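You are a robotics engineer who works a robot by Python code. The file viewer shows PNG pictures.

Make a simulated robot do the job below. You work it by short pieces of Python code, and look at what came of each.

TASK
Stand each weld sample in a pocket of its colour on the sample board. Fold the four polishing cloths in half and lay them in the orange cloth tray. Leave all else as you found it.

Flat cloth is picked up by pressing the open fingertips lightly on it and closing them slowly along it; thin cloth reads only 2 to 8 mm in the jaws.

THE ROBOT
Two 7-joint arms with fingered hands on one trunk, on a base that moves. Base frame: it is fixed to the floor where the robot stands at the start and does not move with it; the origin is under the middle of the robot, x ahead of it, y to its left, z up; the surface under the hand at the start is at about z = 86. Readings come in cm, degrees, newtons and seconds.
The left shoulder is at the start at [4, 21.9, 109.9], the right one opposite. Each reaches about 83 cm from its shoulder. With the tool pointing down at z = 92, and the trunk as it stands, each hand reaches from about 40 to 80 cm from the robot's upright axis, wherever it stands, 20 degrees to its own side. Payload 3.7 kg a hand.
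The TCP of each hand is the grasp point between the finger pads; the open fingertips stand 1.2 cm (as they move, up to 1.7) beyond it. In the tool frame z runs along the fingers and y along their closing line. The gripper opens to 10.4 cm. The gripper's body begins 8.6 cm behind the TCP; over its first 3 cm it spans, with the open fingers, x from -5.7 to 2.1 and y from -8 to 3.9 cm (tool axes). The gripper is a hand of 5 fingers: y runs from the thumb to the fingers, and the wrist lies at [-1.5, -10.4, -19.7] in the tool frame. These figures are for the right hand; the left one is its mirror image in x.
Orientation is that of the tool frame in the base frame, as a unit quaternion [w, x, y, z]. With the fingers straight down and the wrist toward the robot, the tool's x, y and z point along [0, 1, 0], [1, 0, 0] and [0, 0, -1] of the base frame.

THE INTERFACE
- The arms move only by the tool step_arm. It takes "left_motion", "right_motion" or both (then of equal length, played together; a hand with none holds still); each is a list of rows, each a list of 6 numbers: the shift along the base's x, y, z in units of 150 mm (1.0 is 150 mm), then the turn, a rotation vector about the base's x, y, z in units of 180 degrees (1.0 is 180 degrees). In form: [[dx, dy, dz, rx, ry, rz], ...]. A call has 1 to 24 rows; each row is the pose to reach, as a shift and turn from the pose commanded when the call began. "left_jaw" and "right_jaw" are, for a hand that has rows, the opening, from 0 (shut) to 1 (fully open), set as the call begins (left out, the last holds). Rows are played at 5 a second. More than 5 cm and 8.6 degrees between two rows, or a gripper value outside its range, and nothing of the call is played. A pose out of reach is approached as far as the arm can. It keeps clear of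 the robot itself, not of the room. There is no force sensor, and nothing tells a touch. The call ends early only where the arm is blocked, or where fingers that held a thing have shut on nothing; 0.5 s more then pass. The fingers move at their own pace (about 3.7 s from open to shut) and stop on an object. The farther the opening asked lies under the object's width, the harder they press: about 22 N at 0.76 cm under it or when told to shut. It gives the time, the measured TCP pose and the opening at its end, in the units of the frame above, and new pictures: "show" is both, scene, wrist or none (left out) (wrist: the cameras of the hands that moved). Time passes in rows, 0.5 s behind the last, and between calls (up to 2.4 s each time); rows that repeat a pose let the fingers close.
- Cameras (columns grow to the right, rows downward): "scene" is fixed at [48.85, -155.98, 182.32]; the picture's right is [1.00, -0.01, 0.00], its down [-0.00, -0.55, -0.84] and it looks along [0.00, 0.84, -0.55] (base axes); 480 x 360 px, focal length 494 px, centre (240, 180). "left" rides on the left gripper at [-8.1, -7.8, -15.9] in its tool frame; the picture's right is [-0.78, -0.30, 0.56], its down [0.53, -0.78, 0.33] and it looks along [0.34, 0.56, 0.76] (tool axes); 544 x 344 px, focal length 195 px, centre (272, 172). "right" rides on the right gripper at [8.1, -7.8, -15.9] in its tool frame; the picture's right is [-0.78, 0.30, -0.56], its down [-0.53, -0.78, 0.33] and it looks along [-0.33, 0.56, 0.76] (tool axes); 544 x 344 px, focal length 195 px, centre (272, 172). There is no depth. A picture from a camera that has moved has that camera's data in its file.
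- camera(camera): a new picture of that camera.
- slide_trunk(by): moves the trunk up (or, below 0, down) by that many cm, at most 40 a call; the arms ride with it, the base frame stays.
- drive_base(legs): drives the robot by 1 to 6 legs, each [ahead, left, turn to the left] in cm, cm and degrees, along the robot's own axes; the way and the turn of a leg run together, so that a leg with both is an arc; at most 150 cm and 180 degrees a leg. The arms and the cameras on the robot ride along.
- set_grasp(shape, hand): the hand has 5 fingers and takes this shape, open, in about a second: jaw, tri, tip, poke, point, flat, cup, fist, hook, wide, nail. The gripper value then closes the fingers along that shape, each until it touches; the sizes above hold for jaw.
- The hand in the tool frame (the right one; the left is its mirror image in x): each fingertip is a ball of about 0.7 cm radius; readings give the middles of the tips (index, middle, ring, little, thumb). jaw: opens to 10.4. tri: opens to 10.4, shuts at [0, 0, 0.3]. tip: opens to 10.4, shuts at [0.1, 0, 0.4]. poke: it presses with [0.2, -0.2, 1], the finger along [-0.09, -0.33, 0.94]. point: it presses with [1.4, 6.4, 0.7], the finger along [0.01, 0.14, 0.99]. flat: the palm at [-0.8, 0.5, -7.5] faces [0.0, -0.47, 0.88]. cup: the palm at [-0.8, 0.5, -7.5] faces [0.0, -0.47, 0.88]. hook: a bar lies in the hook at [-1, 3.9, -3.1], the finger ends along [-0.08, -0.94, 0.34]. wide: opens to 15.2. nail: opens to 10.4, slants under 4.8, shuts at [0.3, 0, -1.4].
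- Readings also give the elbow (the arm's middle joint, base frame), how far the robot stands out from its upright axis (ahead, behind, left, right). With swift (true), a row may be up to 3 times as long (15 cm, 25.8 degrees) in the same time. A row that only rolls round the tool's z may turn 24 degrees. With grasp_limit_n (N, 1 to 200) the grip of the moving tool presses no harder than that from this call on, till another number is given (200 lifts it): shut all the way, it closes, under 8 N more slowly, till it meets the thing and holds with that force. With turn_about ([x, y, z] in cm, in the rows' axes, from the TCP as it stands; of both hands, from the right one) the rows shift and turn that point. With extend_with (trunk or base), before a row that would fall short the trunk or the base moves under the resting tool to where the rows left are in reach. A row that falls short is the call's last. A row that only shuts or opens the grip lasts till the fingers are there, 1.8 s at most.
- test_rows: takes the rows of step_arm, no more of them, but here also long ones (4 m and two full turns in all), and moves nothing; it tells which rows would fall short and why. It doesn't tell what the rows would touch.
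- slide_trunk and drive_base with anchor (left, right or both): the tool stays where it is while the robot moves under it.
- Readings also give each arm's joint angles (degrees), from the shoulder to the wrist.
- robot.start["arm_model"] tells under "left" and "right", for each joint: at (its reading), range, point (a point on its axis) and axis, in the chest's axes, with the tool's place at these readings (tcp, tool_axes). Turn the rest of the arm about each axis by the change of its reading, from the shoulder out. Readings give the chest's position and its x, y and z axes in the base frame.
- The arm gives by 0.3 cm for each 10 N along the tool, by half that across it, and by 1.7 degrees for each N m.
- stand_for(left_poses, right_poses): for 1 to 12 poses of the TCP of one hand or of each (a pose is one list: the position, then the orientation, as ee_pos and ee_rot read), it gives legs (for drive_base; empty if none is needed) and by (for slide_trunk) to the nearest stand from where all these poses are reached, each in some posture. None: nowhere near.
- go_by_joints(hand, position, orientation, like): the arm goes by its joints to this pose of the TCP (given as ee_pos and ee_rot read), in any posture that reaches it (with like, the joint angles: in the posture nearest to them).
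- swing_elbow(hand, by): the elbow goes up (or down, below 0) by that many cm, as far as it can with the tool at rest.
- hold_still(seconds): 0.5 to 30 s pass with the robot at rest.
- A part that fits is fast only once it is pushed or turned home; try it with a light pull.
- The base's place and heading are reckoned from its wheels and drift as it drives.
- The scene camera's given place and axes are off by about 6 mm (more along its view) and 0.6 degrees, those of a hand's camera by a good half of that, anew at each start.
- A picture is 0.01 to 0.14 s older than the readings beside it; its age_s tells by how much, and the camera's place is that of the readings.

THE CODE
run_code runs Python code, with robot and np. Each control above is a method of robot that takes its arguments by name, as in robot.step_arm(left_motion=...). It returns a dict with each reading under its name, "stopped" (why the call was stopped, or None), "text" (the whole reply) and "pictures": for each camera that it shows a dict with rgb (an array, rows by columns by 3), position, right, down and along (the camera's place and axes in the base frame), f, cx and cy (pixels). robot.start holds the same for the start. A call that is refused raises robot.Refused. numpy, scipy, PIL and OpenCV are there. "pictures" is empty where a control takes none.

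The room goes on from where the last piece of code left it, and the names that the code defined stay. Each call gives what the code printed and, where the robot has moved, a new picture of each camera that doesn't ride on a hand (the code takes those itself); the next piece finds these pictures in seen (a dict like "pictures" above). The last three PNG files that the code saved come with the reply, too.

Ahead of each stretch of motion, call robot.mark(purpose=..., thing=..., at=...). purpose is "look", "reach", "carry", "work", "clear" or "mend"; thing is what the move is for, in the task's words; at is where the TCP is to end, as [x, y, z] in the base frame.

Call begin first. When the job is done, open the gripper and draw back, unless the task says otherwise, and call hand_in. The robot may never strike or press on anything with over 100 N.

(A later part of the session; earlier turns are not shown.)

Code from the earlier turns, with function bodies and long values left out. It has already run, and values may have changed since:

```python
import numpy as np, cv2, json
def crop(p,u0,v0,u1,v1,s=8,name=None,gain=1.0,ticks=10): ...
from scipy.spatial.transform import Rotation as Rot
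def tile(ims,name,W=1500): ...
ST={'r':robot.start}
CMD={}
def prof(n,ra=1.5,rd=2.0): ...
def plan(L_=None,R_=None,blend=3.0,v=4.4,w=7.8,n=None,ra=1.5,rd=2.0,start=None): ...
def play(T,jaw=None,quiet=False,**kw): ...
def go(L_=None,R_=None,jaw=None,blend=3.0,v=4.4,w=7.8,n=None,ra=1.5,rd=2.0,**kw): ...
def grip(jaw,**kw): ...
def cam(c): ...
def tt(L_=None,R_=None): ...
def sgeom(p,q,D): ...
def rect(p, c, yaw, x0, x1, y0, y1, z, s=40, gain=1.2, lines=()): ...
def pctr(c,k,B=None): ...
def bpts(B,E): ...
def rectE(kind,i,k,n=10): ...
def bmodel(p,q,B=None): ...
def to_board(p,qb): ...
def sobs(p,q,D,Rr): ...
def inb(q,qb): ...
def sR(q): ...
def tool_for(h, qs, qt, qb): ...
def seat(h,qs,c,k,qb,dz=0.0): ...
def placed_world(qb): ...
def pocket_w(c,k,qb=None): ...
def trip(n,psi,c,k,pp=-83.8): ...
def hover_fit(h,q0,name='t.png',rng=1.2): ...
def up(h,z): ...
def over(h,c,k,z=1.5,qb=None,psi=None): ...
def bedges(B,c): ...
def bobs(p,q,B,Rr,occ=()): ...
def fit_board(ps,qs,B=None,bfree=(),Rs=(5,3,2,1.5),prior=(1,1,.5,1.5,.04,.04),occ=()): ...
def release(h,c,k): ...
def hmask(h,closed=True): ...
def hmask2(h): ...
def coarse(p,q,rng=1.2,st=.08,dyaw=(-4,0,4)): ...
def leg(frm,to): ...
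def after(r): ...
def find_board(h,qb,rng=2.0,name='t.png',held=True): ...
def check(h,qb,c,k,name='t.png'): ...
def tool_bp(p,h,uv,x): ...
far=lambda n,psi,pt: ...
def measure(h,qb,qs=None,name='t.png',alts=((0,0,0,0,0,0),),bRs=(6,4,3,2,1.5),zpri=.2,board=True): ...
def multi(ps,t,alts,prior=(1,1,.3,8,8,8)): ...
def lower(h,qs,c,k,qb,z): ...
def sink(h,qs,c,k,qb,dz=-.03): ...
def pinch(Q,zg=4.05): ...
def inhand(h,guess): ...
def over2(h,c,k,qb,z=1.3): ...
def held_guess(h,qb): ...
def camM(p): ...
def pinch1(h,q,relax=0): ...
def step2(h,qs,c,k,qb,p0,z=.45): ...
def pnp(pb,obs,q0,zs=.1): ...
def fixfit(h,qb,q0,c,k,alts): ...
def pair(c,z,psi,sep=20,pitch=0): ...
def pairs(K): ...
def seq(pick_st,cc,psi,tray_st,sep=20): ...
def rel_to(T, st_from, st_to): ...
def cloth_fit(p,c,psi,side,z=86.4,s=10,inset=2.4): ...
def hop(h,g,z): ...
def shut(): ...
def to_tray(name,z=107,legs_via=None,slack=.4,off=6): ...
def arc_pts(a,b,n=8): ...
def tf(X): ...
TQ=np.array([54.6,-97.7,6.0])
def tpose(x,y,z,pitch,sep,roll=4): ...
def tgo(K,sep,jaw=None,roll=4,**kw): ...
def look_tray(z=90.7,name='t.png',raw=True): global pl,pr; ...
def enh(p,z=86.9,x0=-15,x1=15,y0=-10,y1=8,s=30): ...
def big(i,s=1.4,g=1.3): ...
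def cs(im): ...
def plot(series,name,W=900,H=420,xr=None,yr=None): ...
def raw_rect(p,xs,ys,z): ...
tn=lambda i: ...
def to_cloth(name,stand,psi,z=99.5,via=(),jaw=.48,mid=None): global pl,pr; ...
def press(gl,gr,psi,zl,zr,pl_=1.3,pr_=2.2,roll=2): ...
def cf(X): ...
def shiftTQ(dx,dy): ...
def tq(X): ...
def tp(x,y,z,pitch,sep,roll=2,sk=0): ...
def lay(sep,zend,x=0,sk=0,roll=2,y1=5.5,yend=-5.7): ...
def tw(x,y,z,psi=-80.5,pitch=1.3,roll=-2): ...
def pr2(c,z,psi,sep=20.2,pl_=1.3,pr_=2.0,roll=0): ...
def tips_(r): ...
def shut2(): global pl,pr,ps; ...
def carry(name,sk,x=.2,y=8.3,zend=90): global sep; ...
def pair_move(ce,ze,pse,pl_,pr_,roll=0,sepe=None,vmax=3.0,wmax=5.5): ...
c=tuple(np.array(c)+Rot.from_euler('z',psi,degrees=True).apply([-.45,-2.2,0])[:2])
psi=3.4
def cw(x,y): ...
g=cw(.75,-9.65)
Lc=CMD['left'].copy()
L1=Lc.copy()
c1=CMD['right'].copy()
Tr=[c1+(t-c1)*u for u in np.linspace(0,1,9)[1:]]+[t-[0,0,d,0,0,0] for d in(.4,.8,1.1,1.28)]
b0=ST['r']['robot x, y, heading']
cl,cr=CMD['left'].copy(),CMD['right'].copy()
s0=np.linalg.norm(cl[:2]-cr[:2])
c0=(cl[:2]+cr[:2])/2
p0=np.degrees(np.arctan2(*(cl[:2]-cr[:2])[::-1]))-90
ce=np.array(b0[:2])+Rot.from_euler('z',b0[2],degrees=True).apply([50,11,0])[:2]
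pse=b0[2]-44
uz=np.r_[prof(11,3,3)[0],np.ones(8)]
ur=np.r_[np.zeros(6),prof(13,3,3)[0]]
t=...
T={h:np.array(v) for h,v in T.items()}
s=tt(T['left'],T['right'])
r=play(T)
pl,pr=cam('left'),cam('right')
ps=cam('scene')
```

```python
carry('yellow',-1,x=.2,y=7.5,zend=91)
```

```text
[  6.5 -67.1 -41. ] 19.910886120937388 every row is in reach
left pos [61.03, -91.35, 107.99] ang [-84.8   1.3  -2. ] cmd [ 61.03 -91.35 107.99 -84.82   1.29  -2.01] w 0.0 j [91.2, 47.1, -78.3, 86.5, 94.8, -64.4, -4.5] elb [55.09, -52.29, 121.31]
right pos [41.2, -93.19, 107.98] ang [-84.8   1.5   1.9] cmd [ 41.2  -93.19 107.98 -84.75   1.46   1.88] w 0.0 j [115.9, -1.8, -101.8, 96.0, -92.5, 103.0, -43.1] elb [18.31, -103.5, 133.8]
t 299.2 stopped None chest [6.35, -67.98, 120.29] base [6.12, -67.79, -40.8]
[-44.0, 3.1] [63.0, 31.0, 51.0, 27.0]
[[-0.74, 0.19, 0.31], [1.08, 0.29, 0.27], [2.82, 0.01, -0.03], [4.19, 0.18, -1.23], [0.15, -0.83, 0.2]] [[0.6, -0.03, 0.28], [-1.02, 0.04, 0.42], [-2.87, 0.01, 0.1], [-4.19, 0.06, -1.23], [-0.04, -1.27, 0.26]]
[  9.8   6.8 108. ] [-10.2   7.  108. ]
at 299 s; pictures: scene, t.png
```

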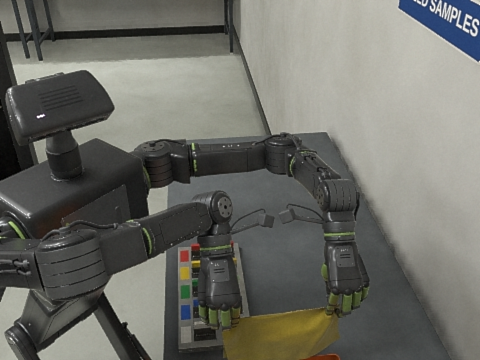

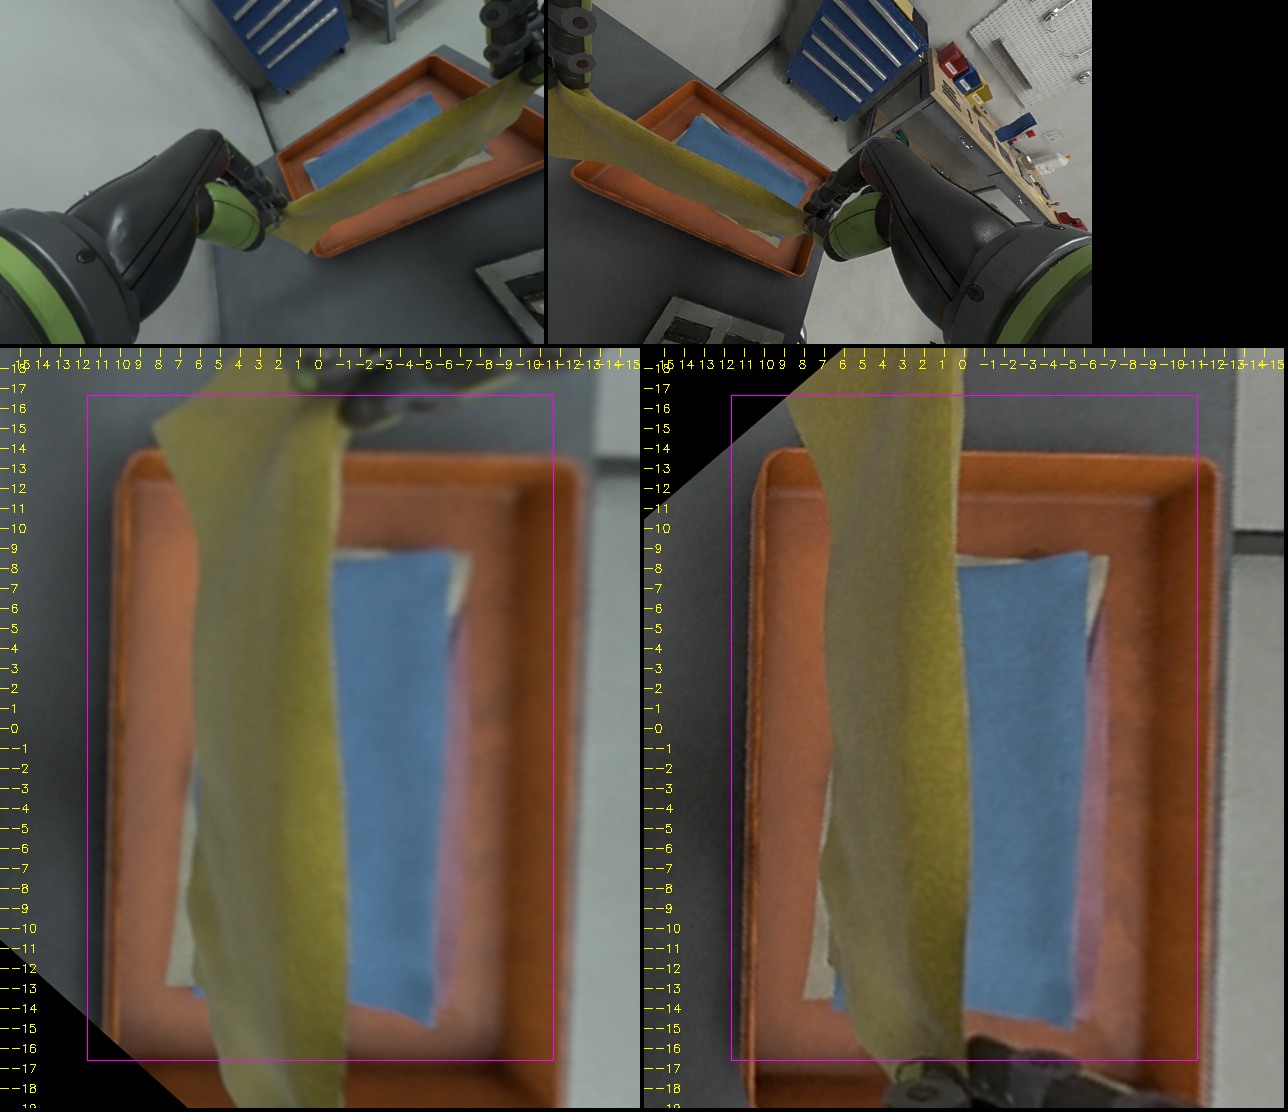

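```python
shiftTQ(-2.85,-1.0); TQ[2]=4.9; print(tq(CMD['left']),tq(CMD['right']))
sep=20.25
lay(sep,90.9,x=.1,sk=0,roll=2,y1=5.0,yend=-7.1)
look_tray(88,'t.png')
```

```text
[ 12.5   8.  108. ] [ -7.5   7.9 108. ]
15 every row is in reach
left pos [59.98, -106.68, 90.87] ang [-85.    1.4  -2.2] cmd [  60.1  -106.62   90.9   -85.1     1.5    -2.  ] w 0.0 j [76.7, 17.0, -82.0, 50.5, 89.3, -47.9, -15.5] elb [50.99, -67.91, 113.49]
right pos [39.91, -108.39, 90.89] ang [-85.2   1.3   1.9] cmd [  39.92 -108.35   90.9   -85.1     1.5     2.  ] w 0.0 j [97.8, 13.7, -118.4, 94.9, -116.8, 85.4, -47.6] elb [14.51, -111.7, 123.61]
t 303.9 stopped None chest [6.34, -68.1, 120.27] base [6.12, -67.79, -40.8]
left dz -0.03 [[-0.71, 0.1, 0.39], [1.08, 0.29, 0.27], [2.82, 0.01, -0.03], [4.19, 0.18, -1.23], [0.15, -0.83, 0.2]]
right dz -0.01 [[0.6, -0.03, 0.28], [-1.02, 0.04, 0.42], [-2.87, 0.01, 0.1], [-4.19, 0.06, -1.23], [-0.04, -1.27, 0.26]]
at 304 s; pictures: scene, t.png
```

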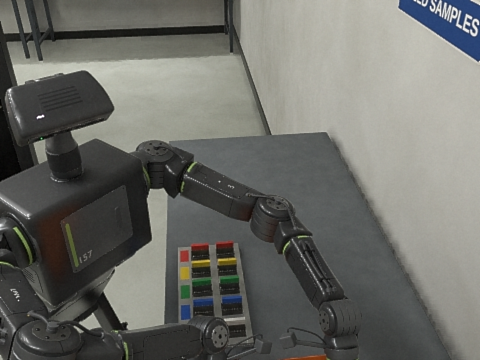

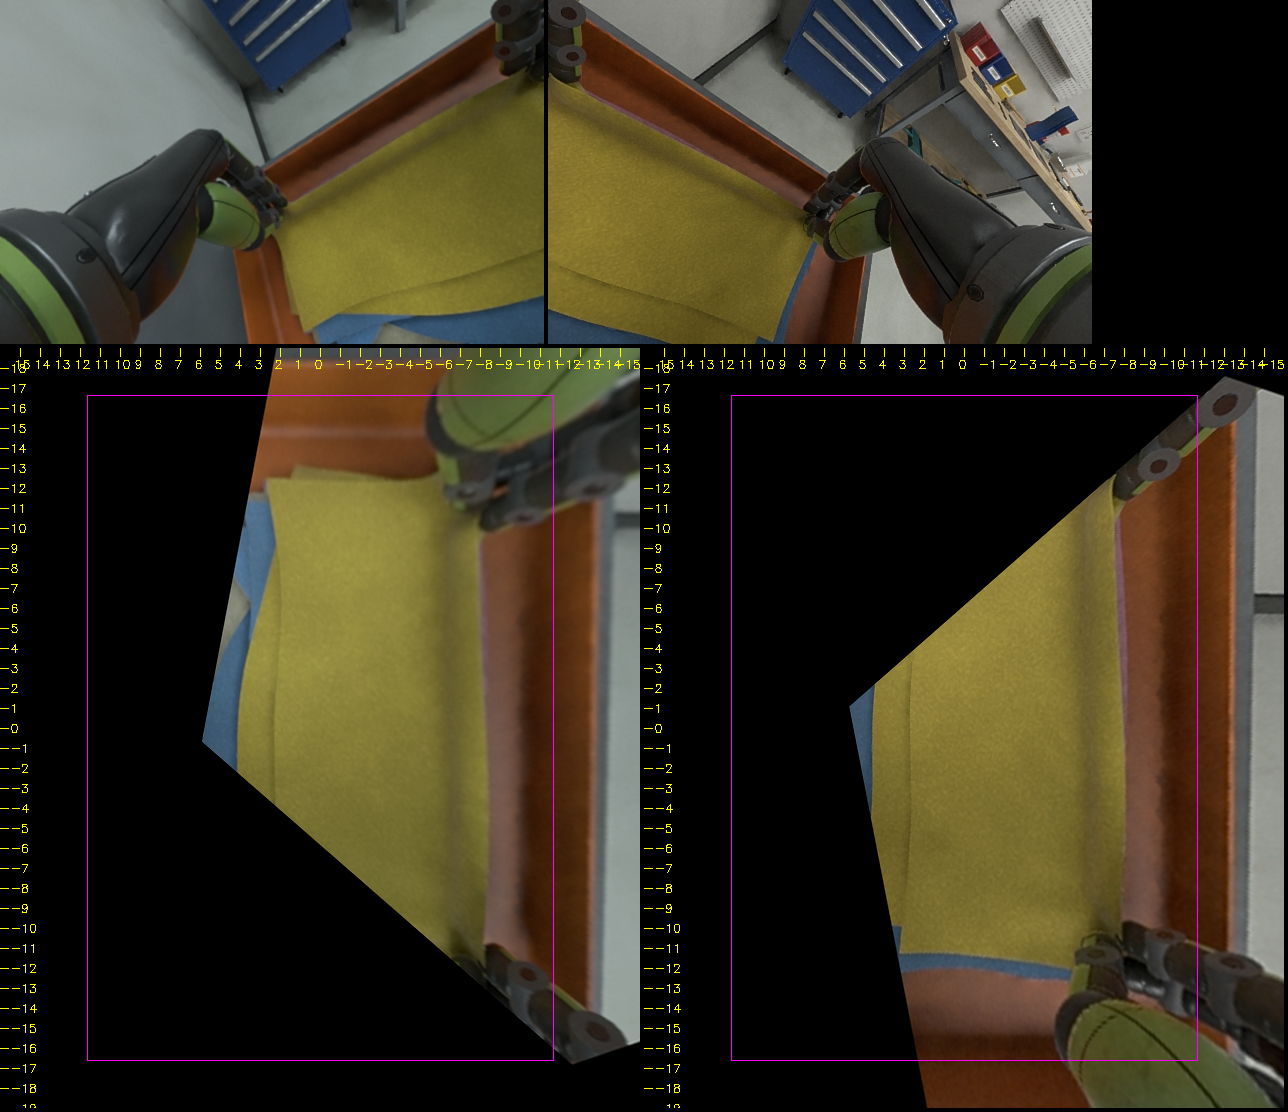

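```python
K=[tp(.1,-6.9,94,1.5,sep,2),tp(.1,1.5,102,1.5,sep+1,2)]
robot.mark(purpose='clear',thing='yellow polishing cloth',at=[round(v,1) for v in K[1][0][:3]])
grip({'left':.18,'right':.18},quiet=True)
go([k[0] for k in K],[k[1] for k in K],v=3,ra=2.5,rd=1.5)
look_tray(88,'t.png')
```

```text
left pos [59.84, -98.01, 101.96] ang [-85.    1.5  -2.1] cmd [ 59.86 -98.01 102.   -85.1    1.5   -2.  ] w 1.84 j [85.5, 36.5, -80.6, 78.4, 89.0, -57.4, -3.2] elb [54.8, -58.09, 118.81]
right pos [38.72, -99.81, 101.98] ang [-85.2   1.5   1.9] cmd [ 38.69 -99.82 102.   -85.1    1.5    2.  ] w 1.87 j [108.6, 8.7, -107.5, 104.3, -102.9, 99.0, -42.2] elb [15.7, -108.99, 130.09]
t 306.8 stopped None chest [6.36, -67.99, 120.49] base [6.12, -67.79, -40.8]
at 307 s; pictures: scene, t.png
```

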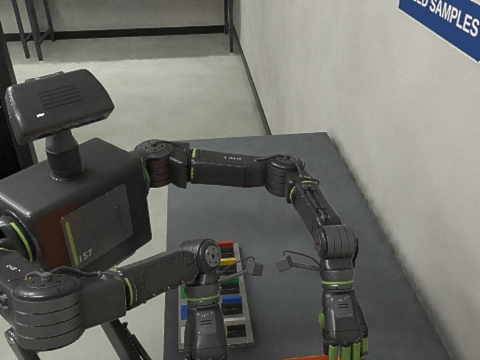

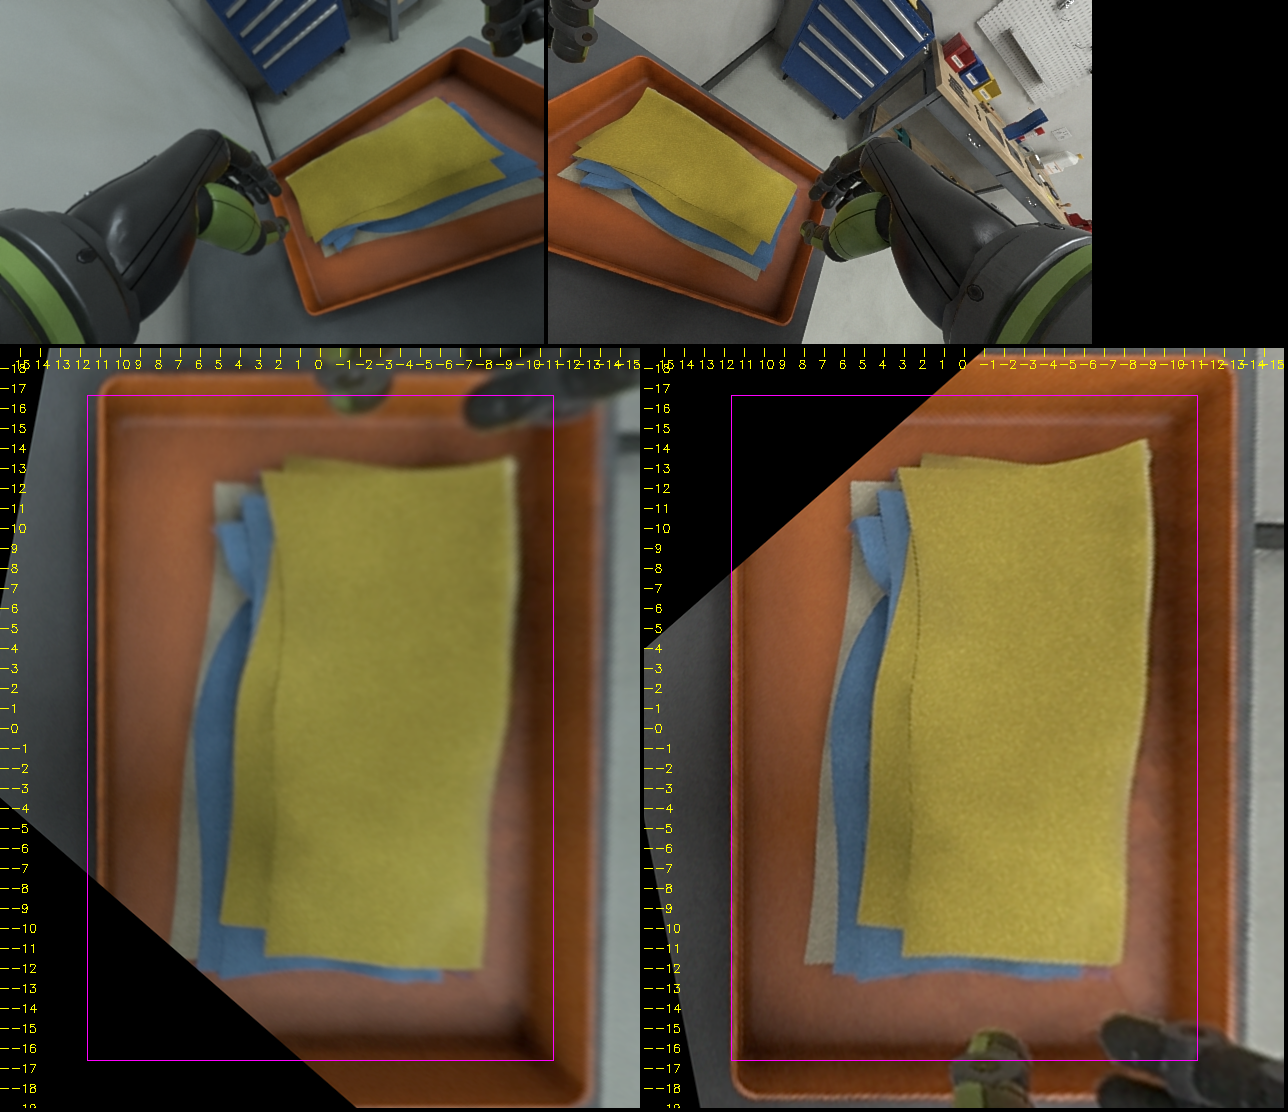

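```python
K=tp(-1,7,108,1.5,sep+3,3); b0=ST['r']['robot x, y, heading']; S=(b0[0]-32,b0[1],b0[2])
robot.mark(purpose='clear',thing='polishing cloths and sample board',at=[round(K[0][0]-32,1),round(K[0][1],1),108])
T=plan([K[0]],[K[1]],v=2.2,ra=2,rd=2); s=tt(T['left'],T['right']); assert 'every' in s,s
play(T,{'left':1,'right':1},quiet=True)
pl1,pr1=cam('left'),cam('right')
r=robot.drive_base(legs=[leg(b0,S)]);after(r)
pl,pr=cam('left'),cam('right'); ps=cam('scene')
tile([big(-5),big(-4),big(-3),big(-2)],'t.png',W=1540)
tile([crop(ps,150,220,360,360,6,gain=1.2)],'u.png')
```

```text
left pos [26.82, -92.92, 108.04] ang [-85.3   1.5  -3.2] cmd [ 26.82 -92.92 108.04 -85.26   1.48  -3.16] w 9.47 j [91.2, 45.7, -78.5, 87.8, 94.3, -63.9, -1.5] elb [22.9, -53.51, 121.3]
right pos [3.59, -94.8, 108.08] ang [-85.6   1.7   2.9] cmd [  3.59 -94.8  108.08 -85.57   1.72   2.92] w 9.79 j [118.4, 5.5, -101.9, 109.6, -90.8, 102.9, -36.2] elb [-17.21, -106.39, 135.13]
t 311.2 stopped None chest [-26.04, -68.02, 120.36] base [-26.52, -67.68, -41.1]
[-44.1, 3.1] [64.0, 31.0, 51.0, 30.0]
at 311 s; pictures: scene, t.png, u.png
```

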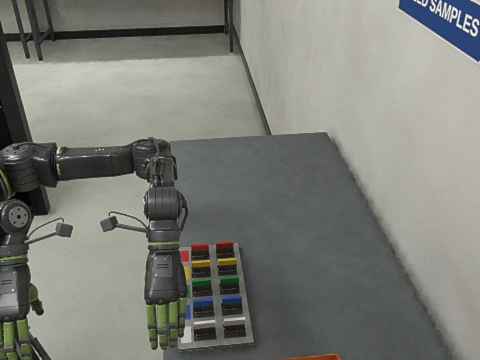

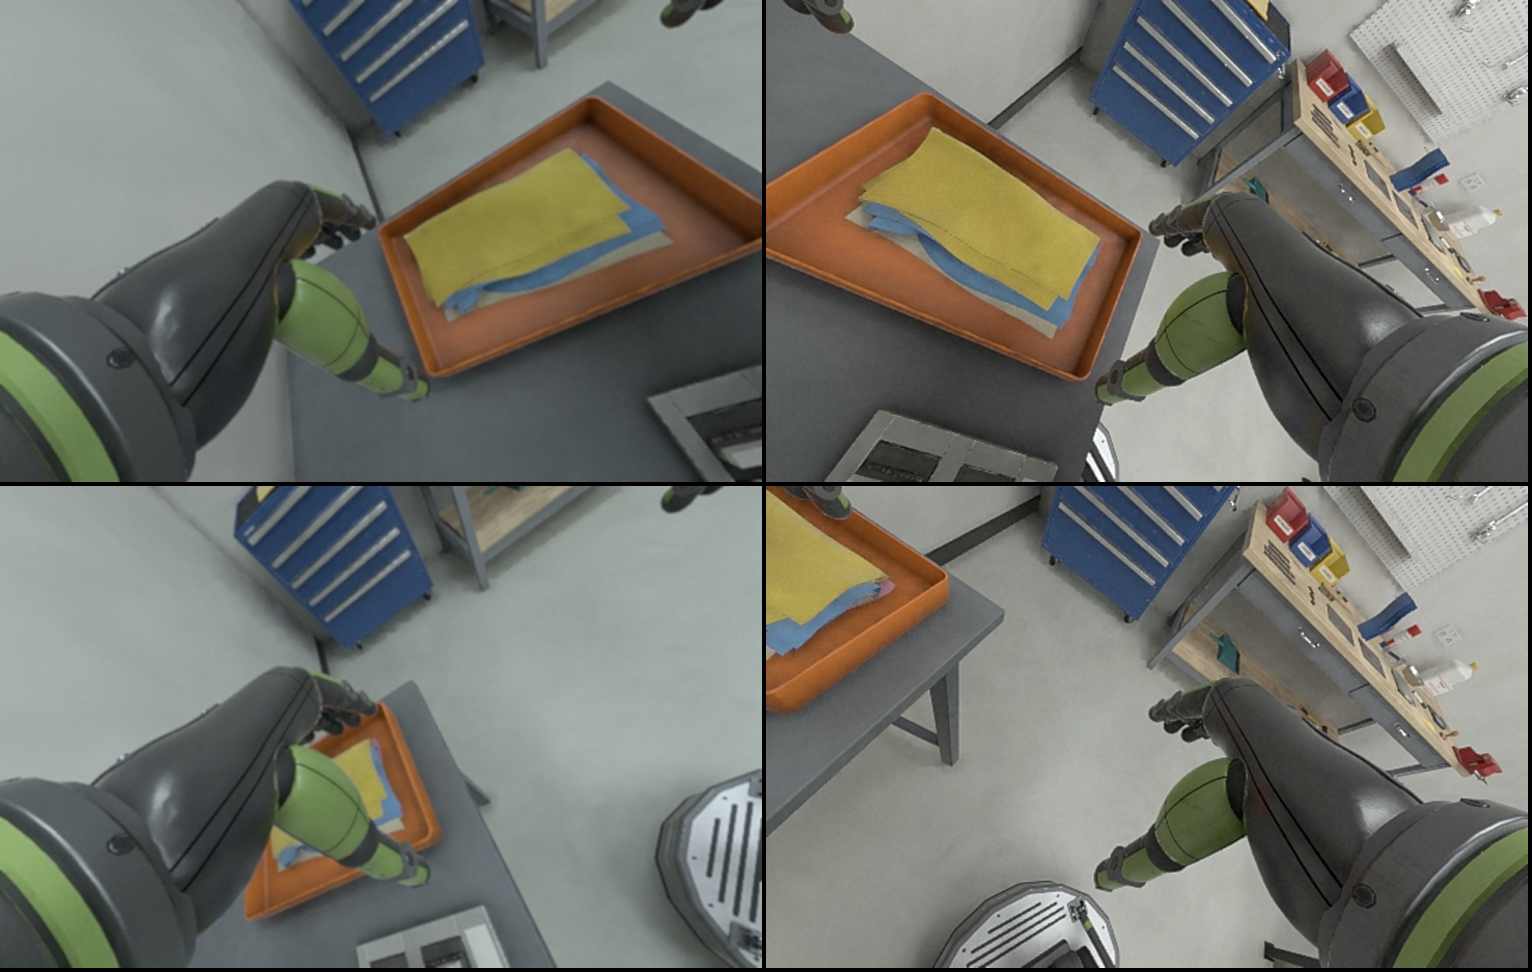

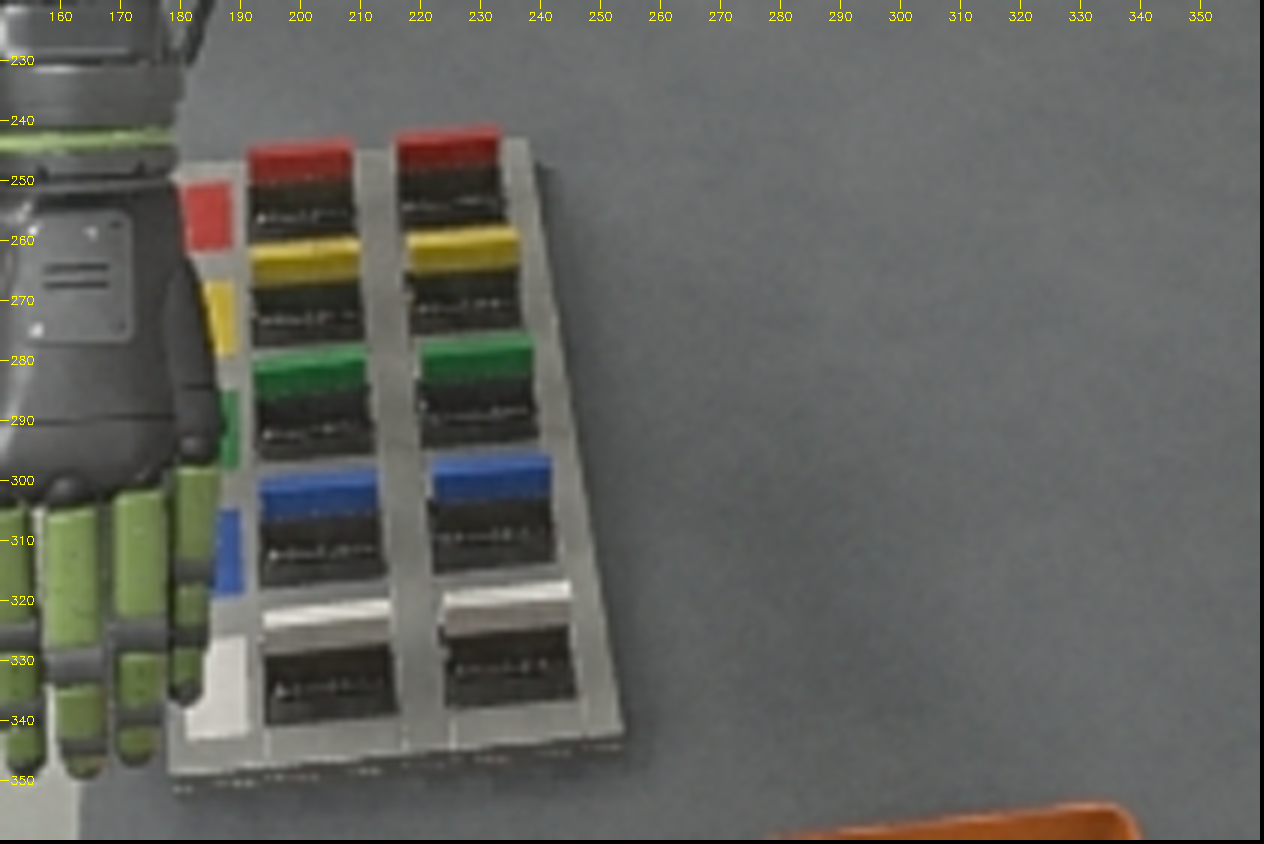

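```python
s0_=robot.start['pictures']['scene']
tile([cv2.resize(s0_['rgb'],None,fx=1.55,fy=1.55,interpolation=cv2.INTER_CUBIC),cv2.resize(ps['rgb'],None,fx=1.55,fy=1.55,interpolation=cv2.INTER_CUBIC),crop(s0_,160,320,350,360,7),crop(ps,160,320,350,360,7)],'t.png',W=1500)
tile([crop(pr,0,10,140,170,6,gain=1.2),crop(pr1,40,70,260,260,4,gain=1.2)],'u.png',W=1800)
```

```text
at 311 s; pictures: t.png, u.png
```

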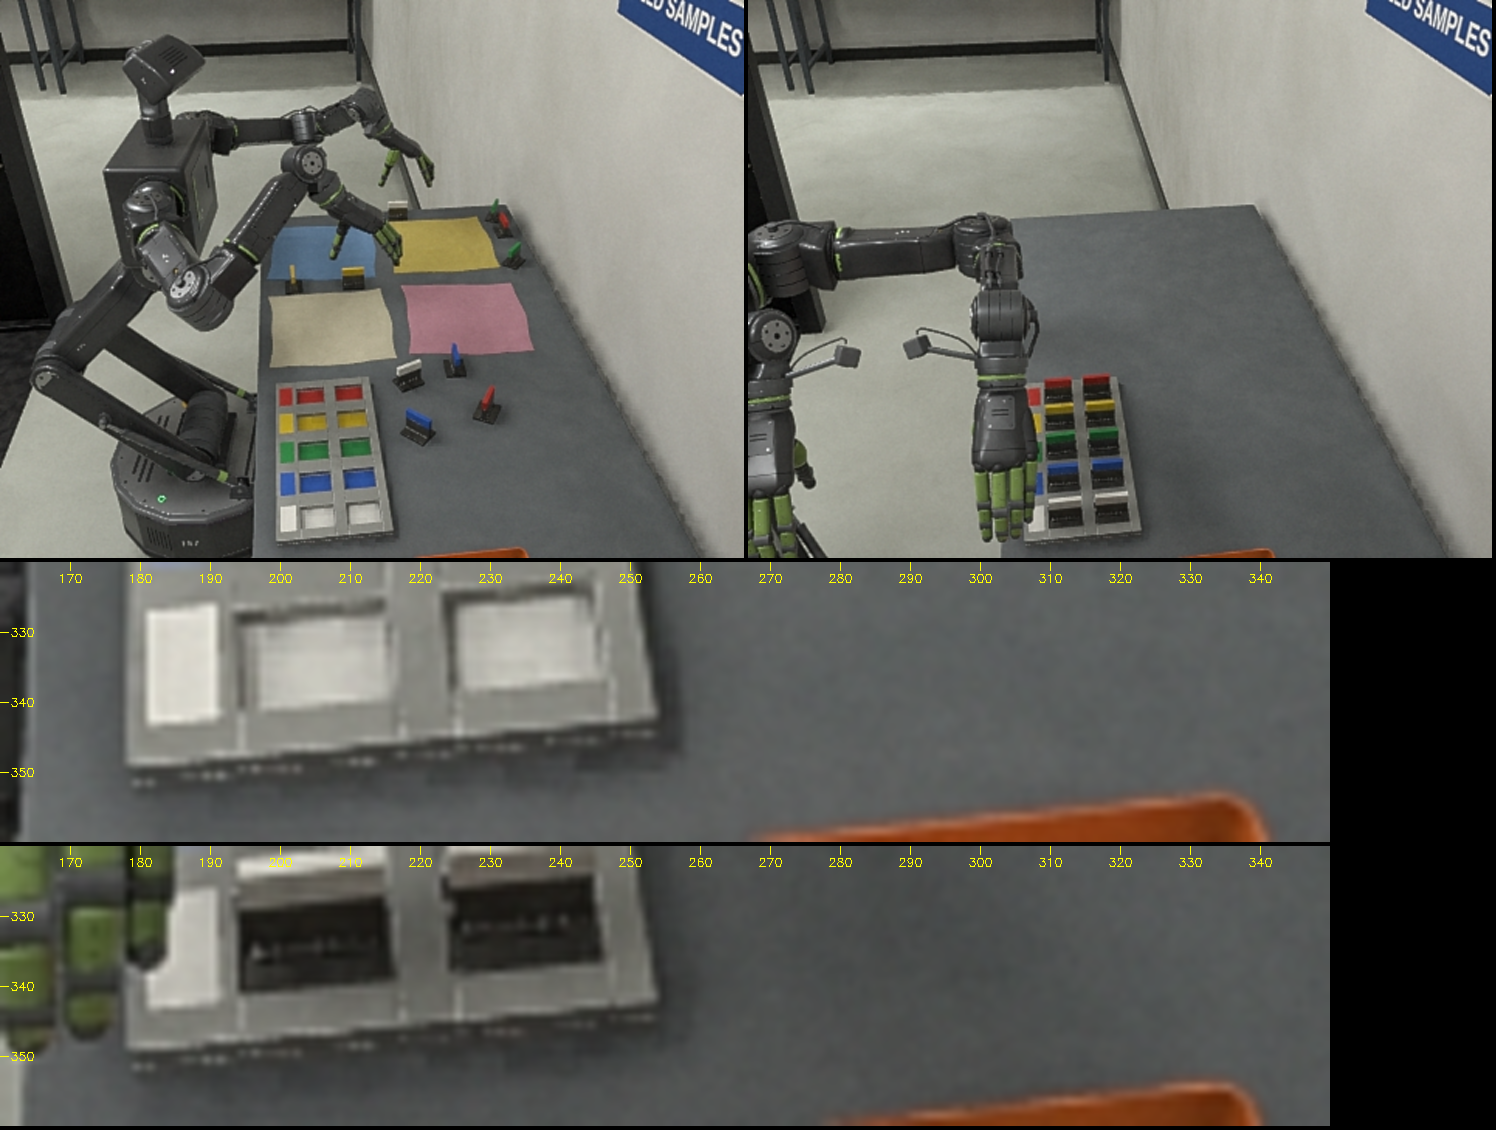

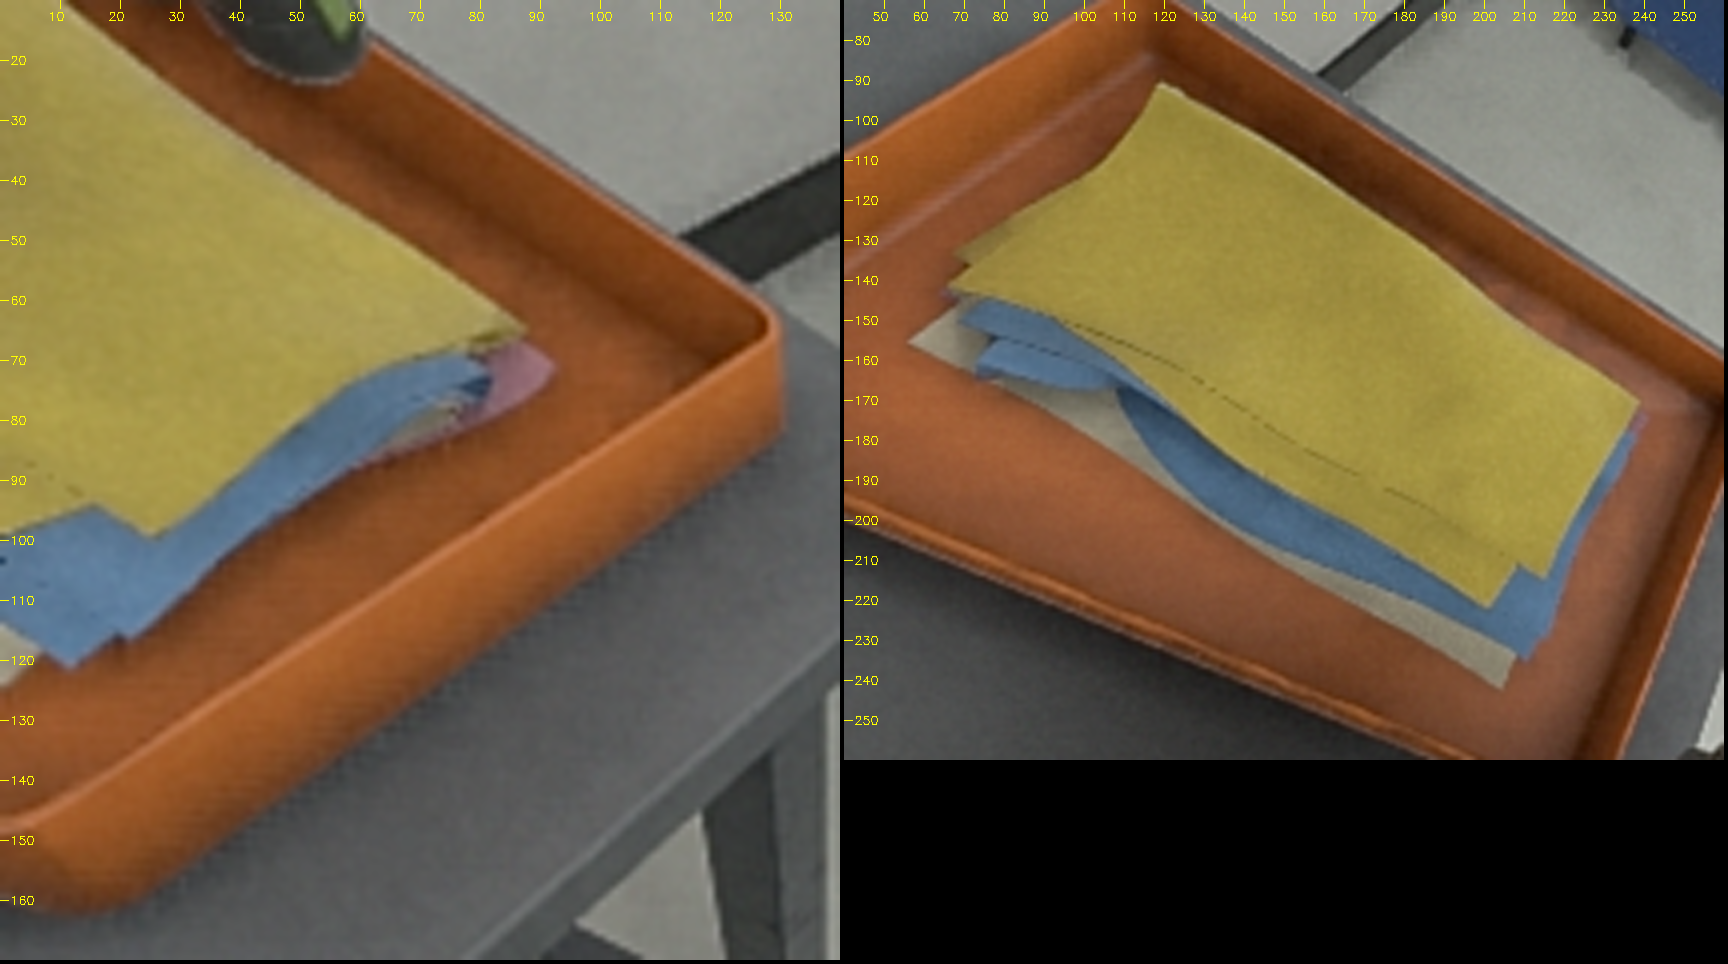

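Request:
hand_in()

```text
Handed in.
```

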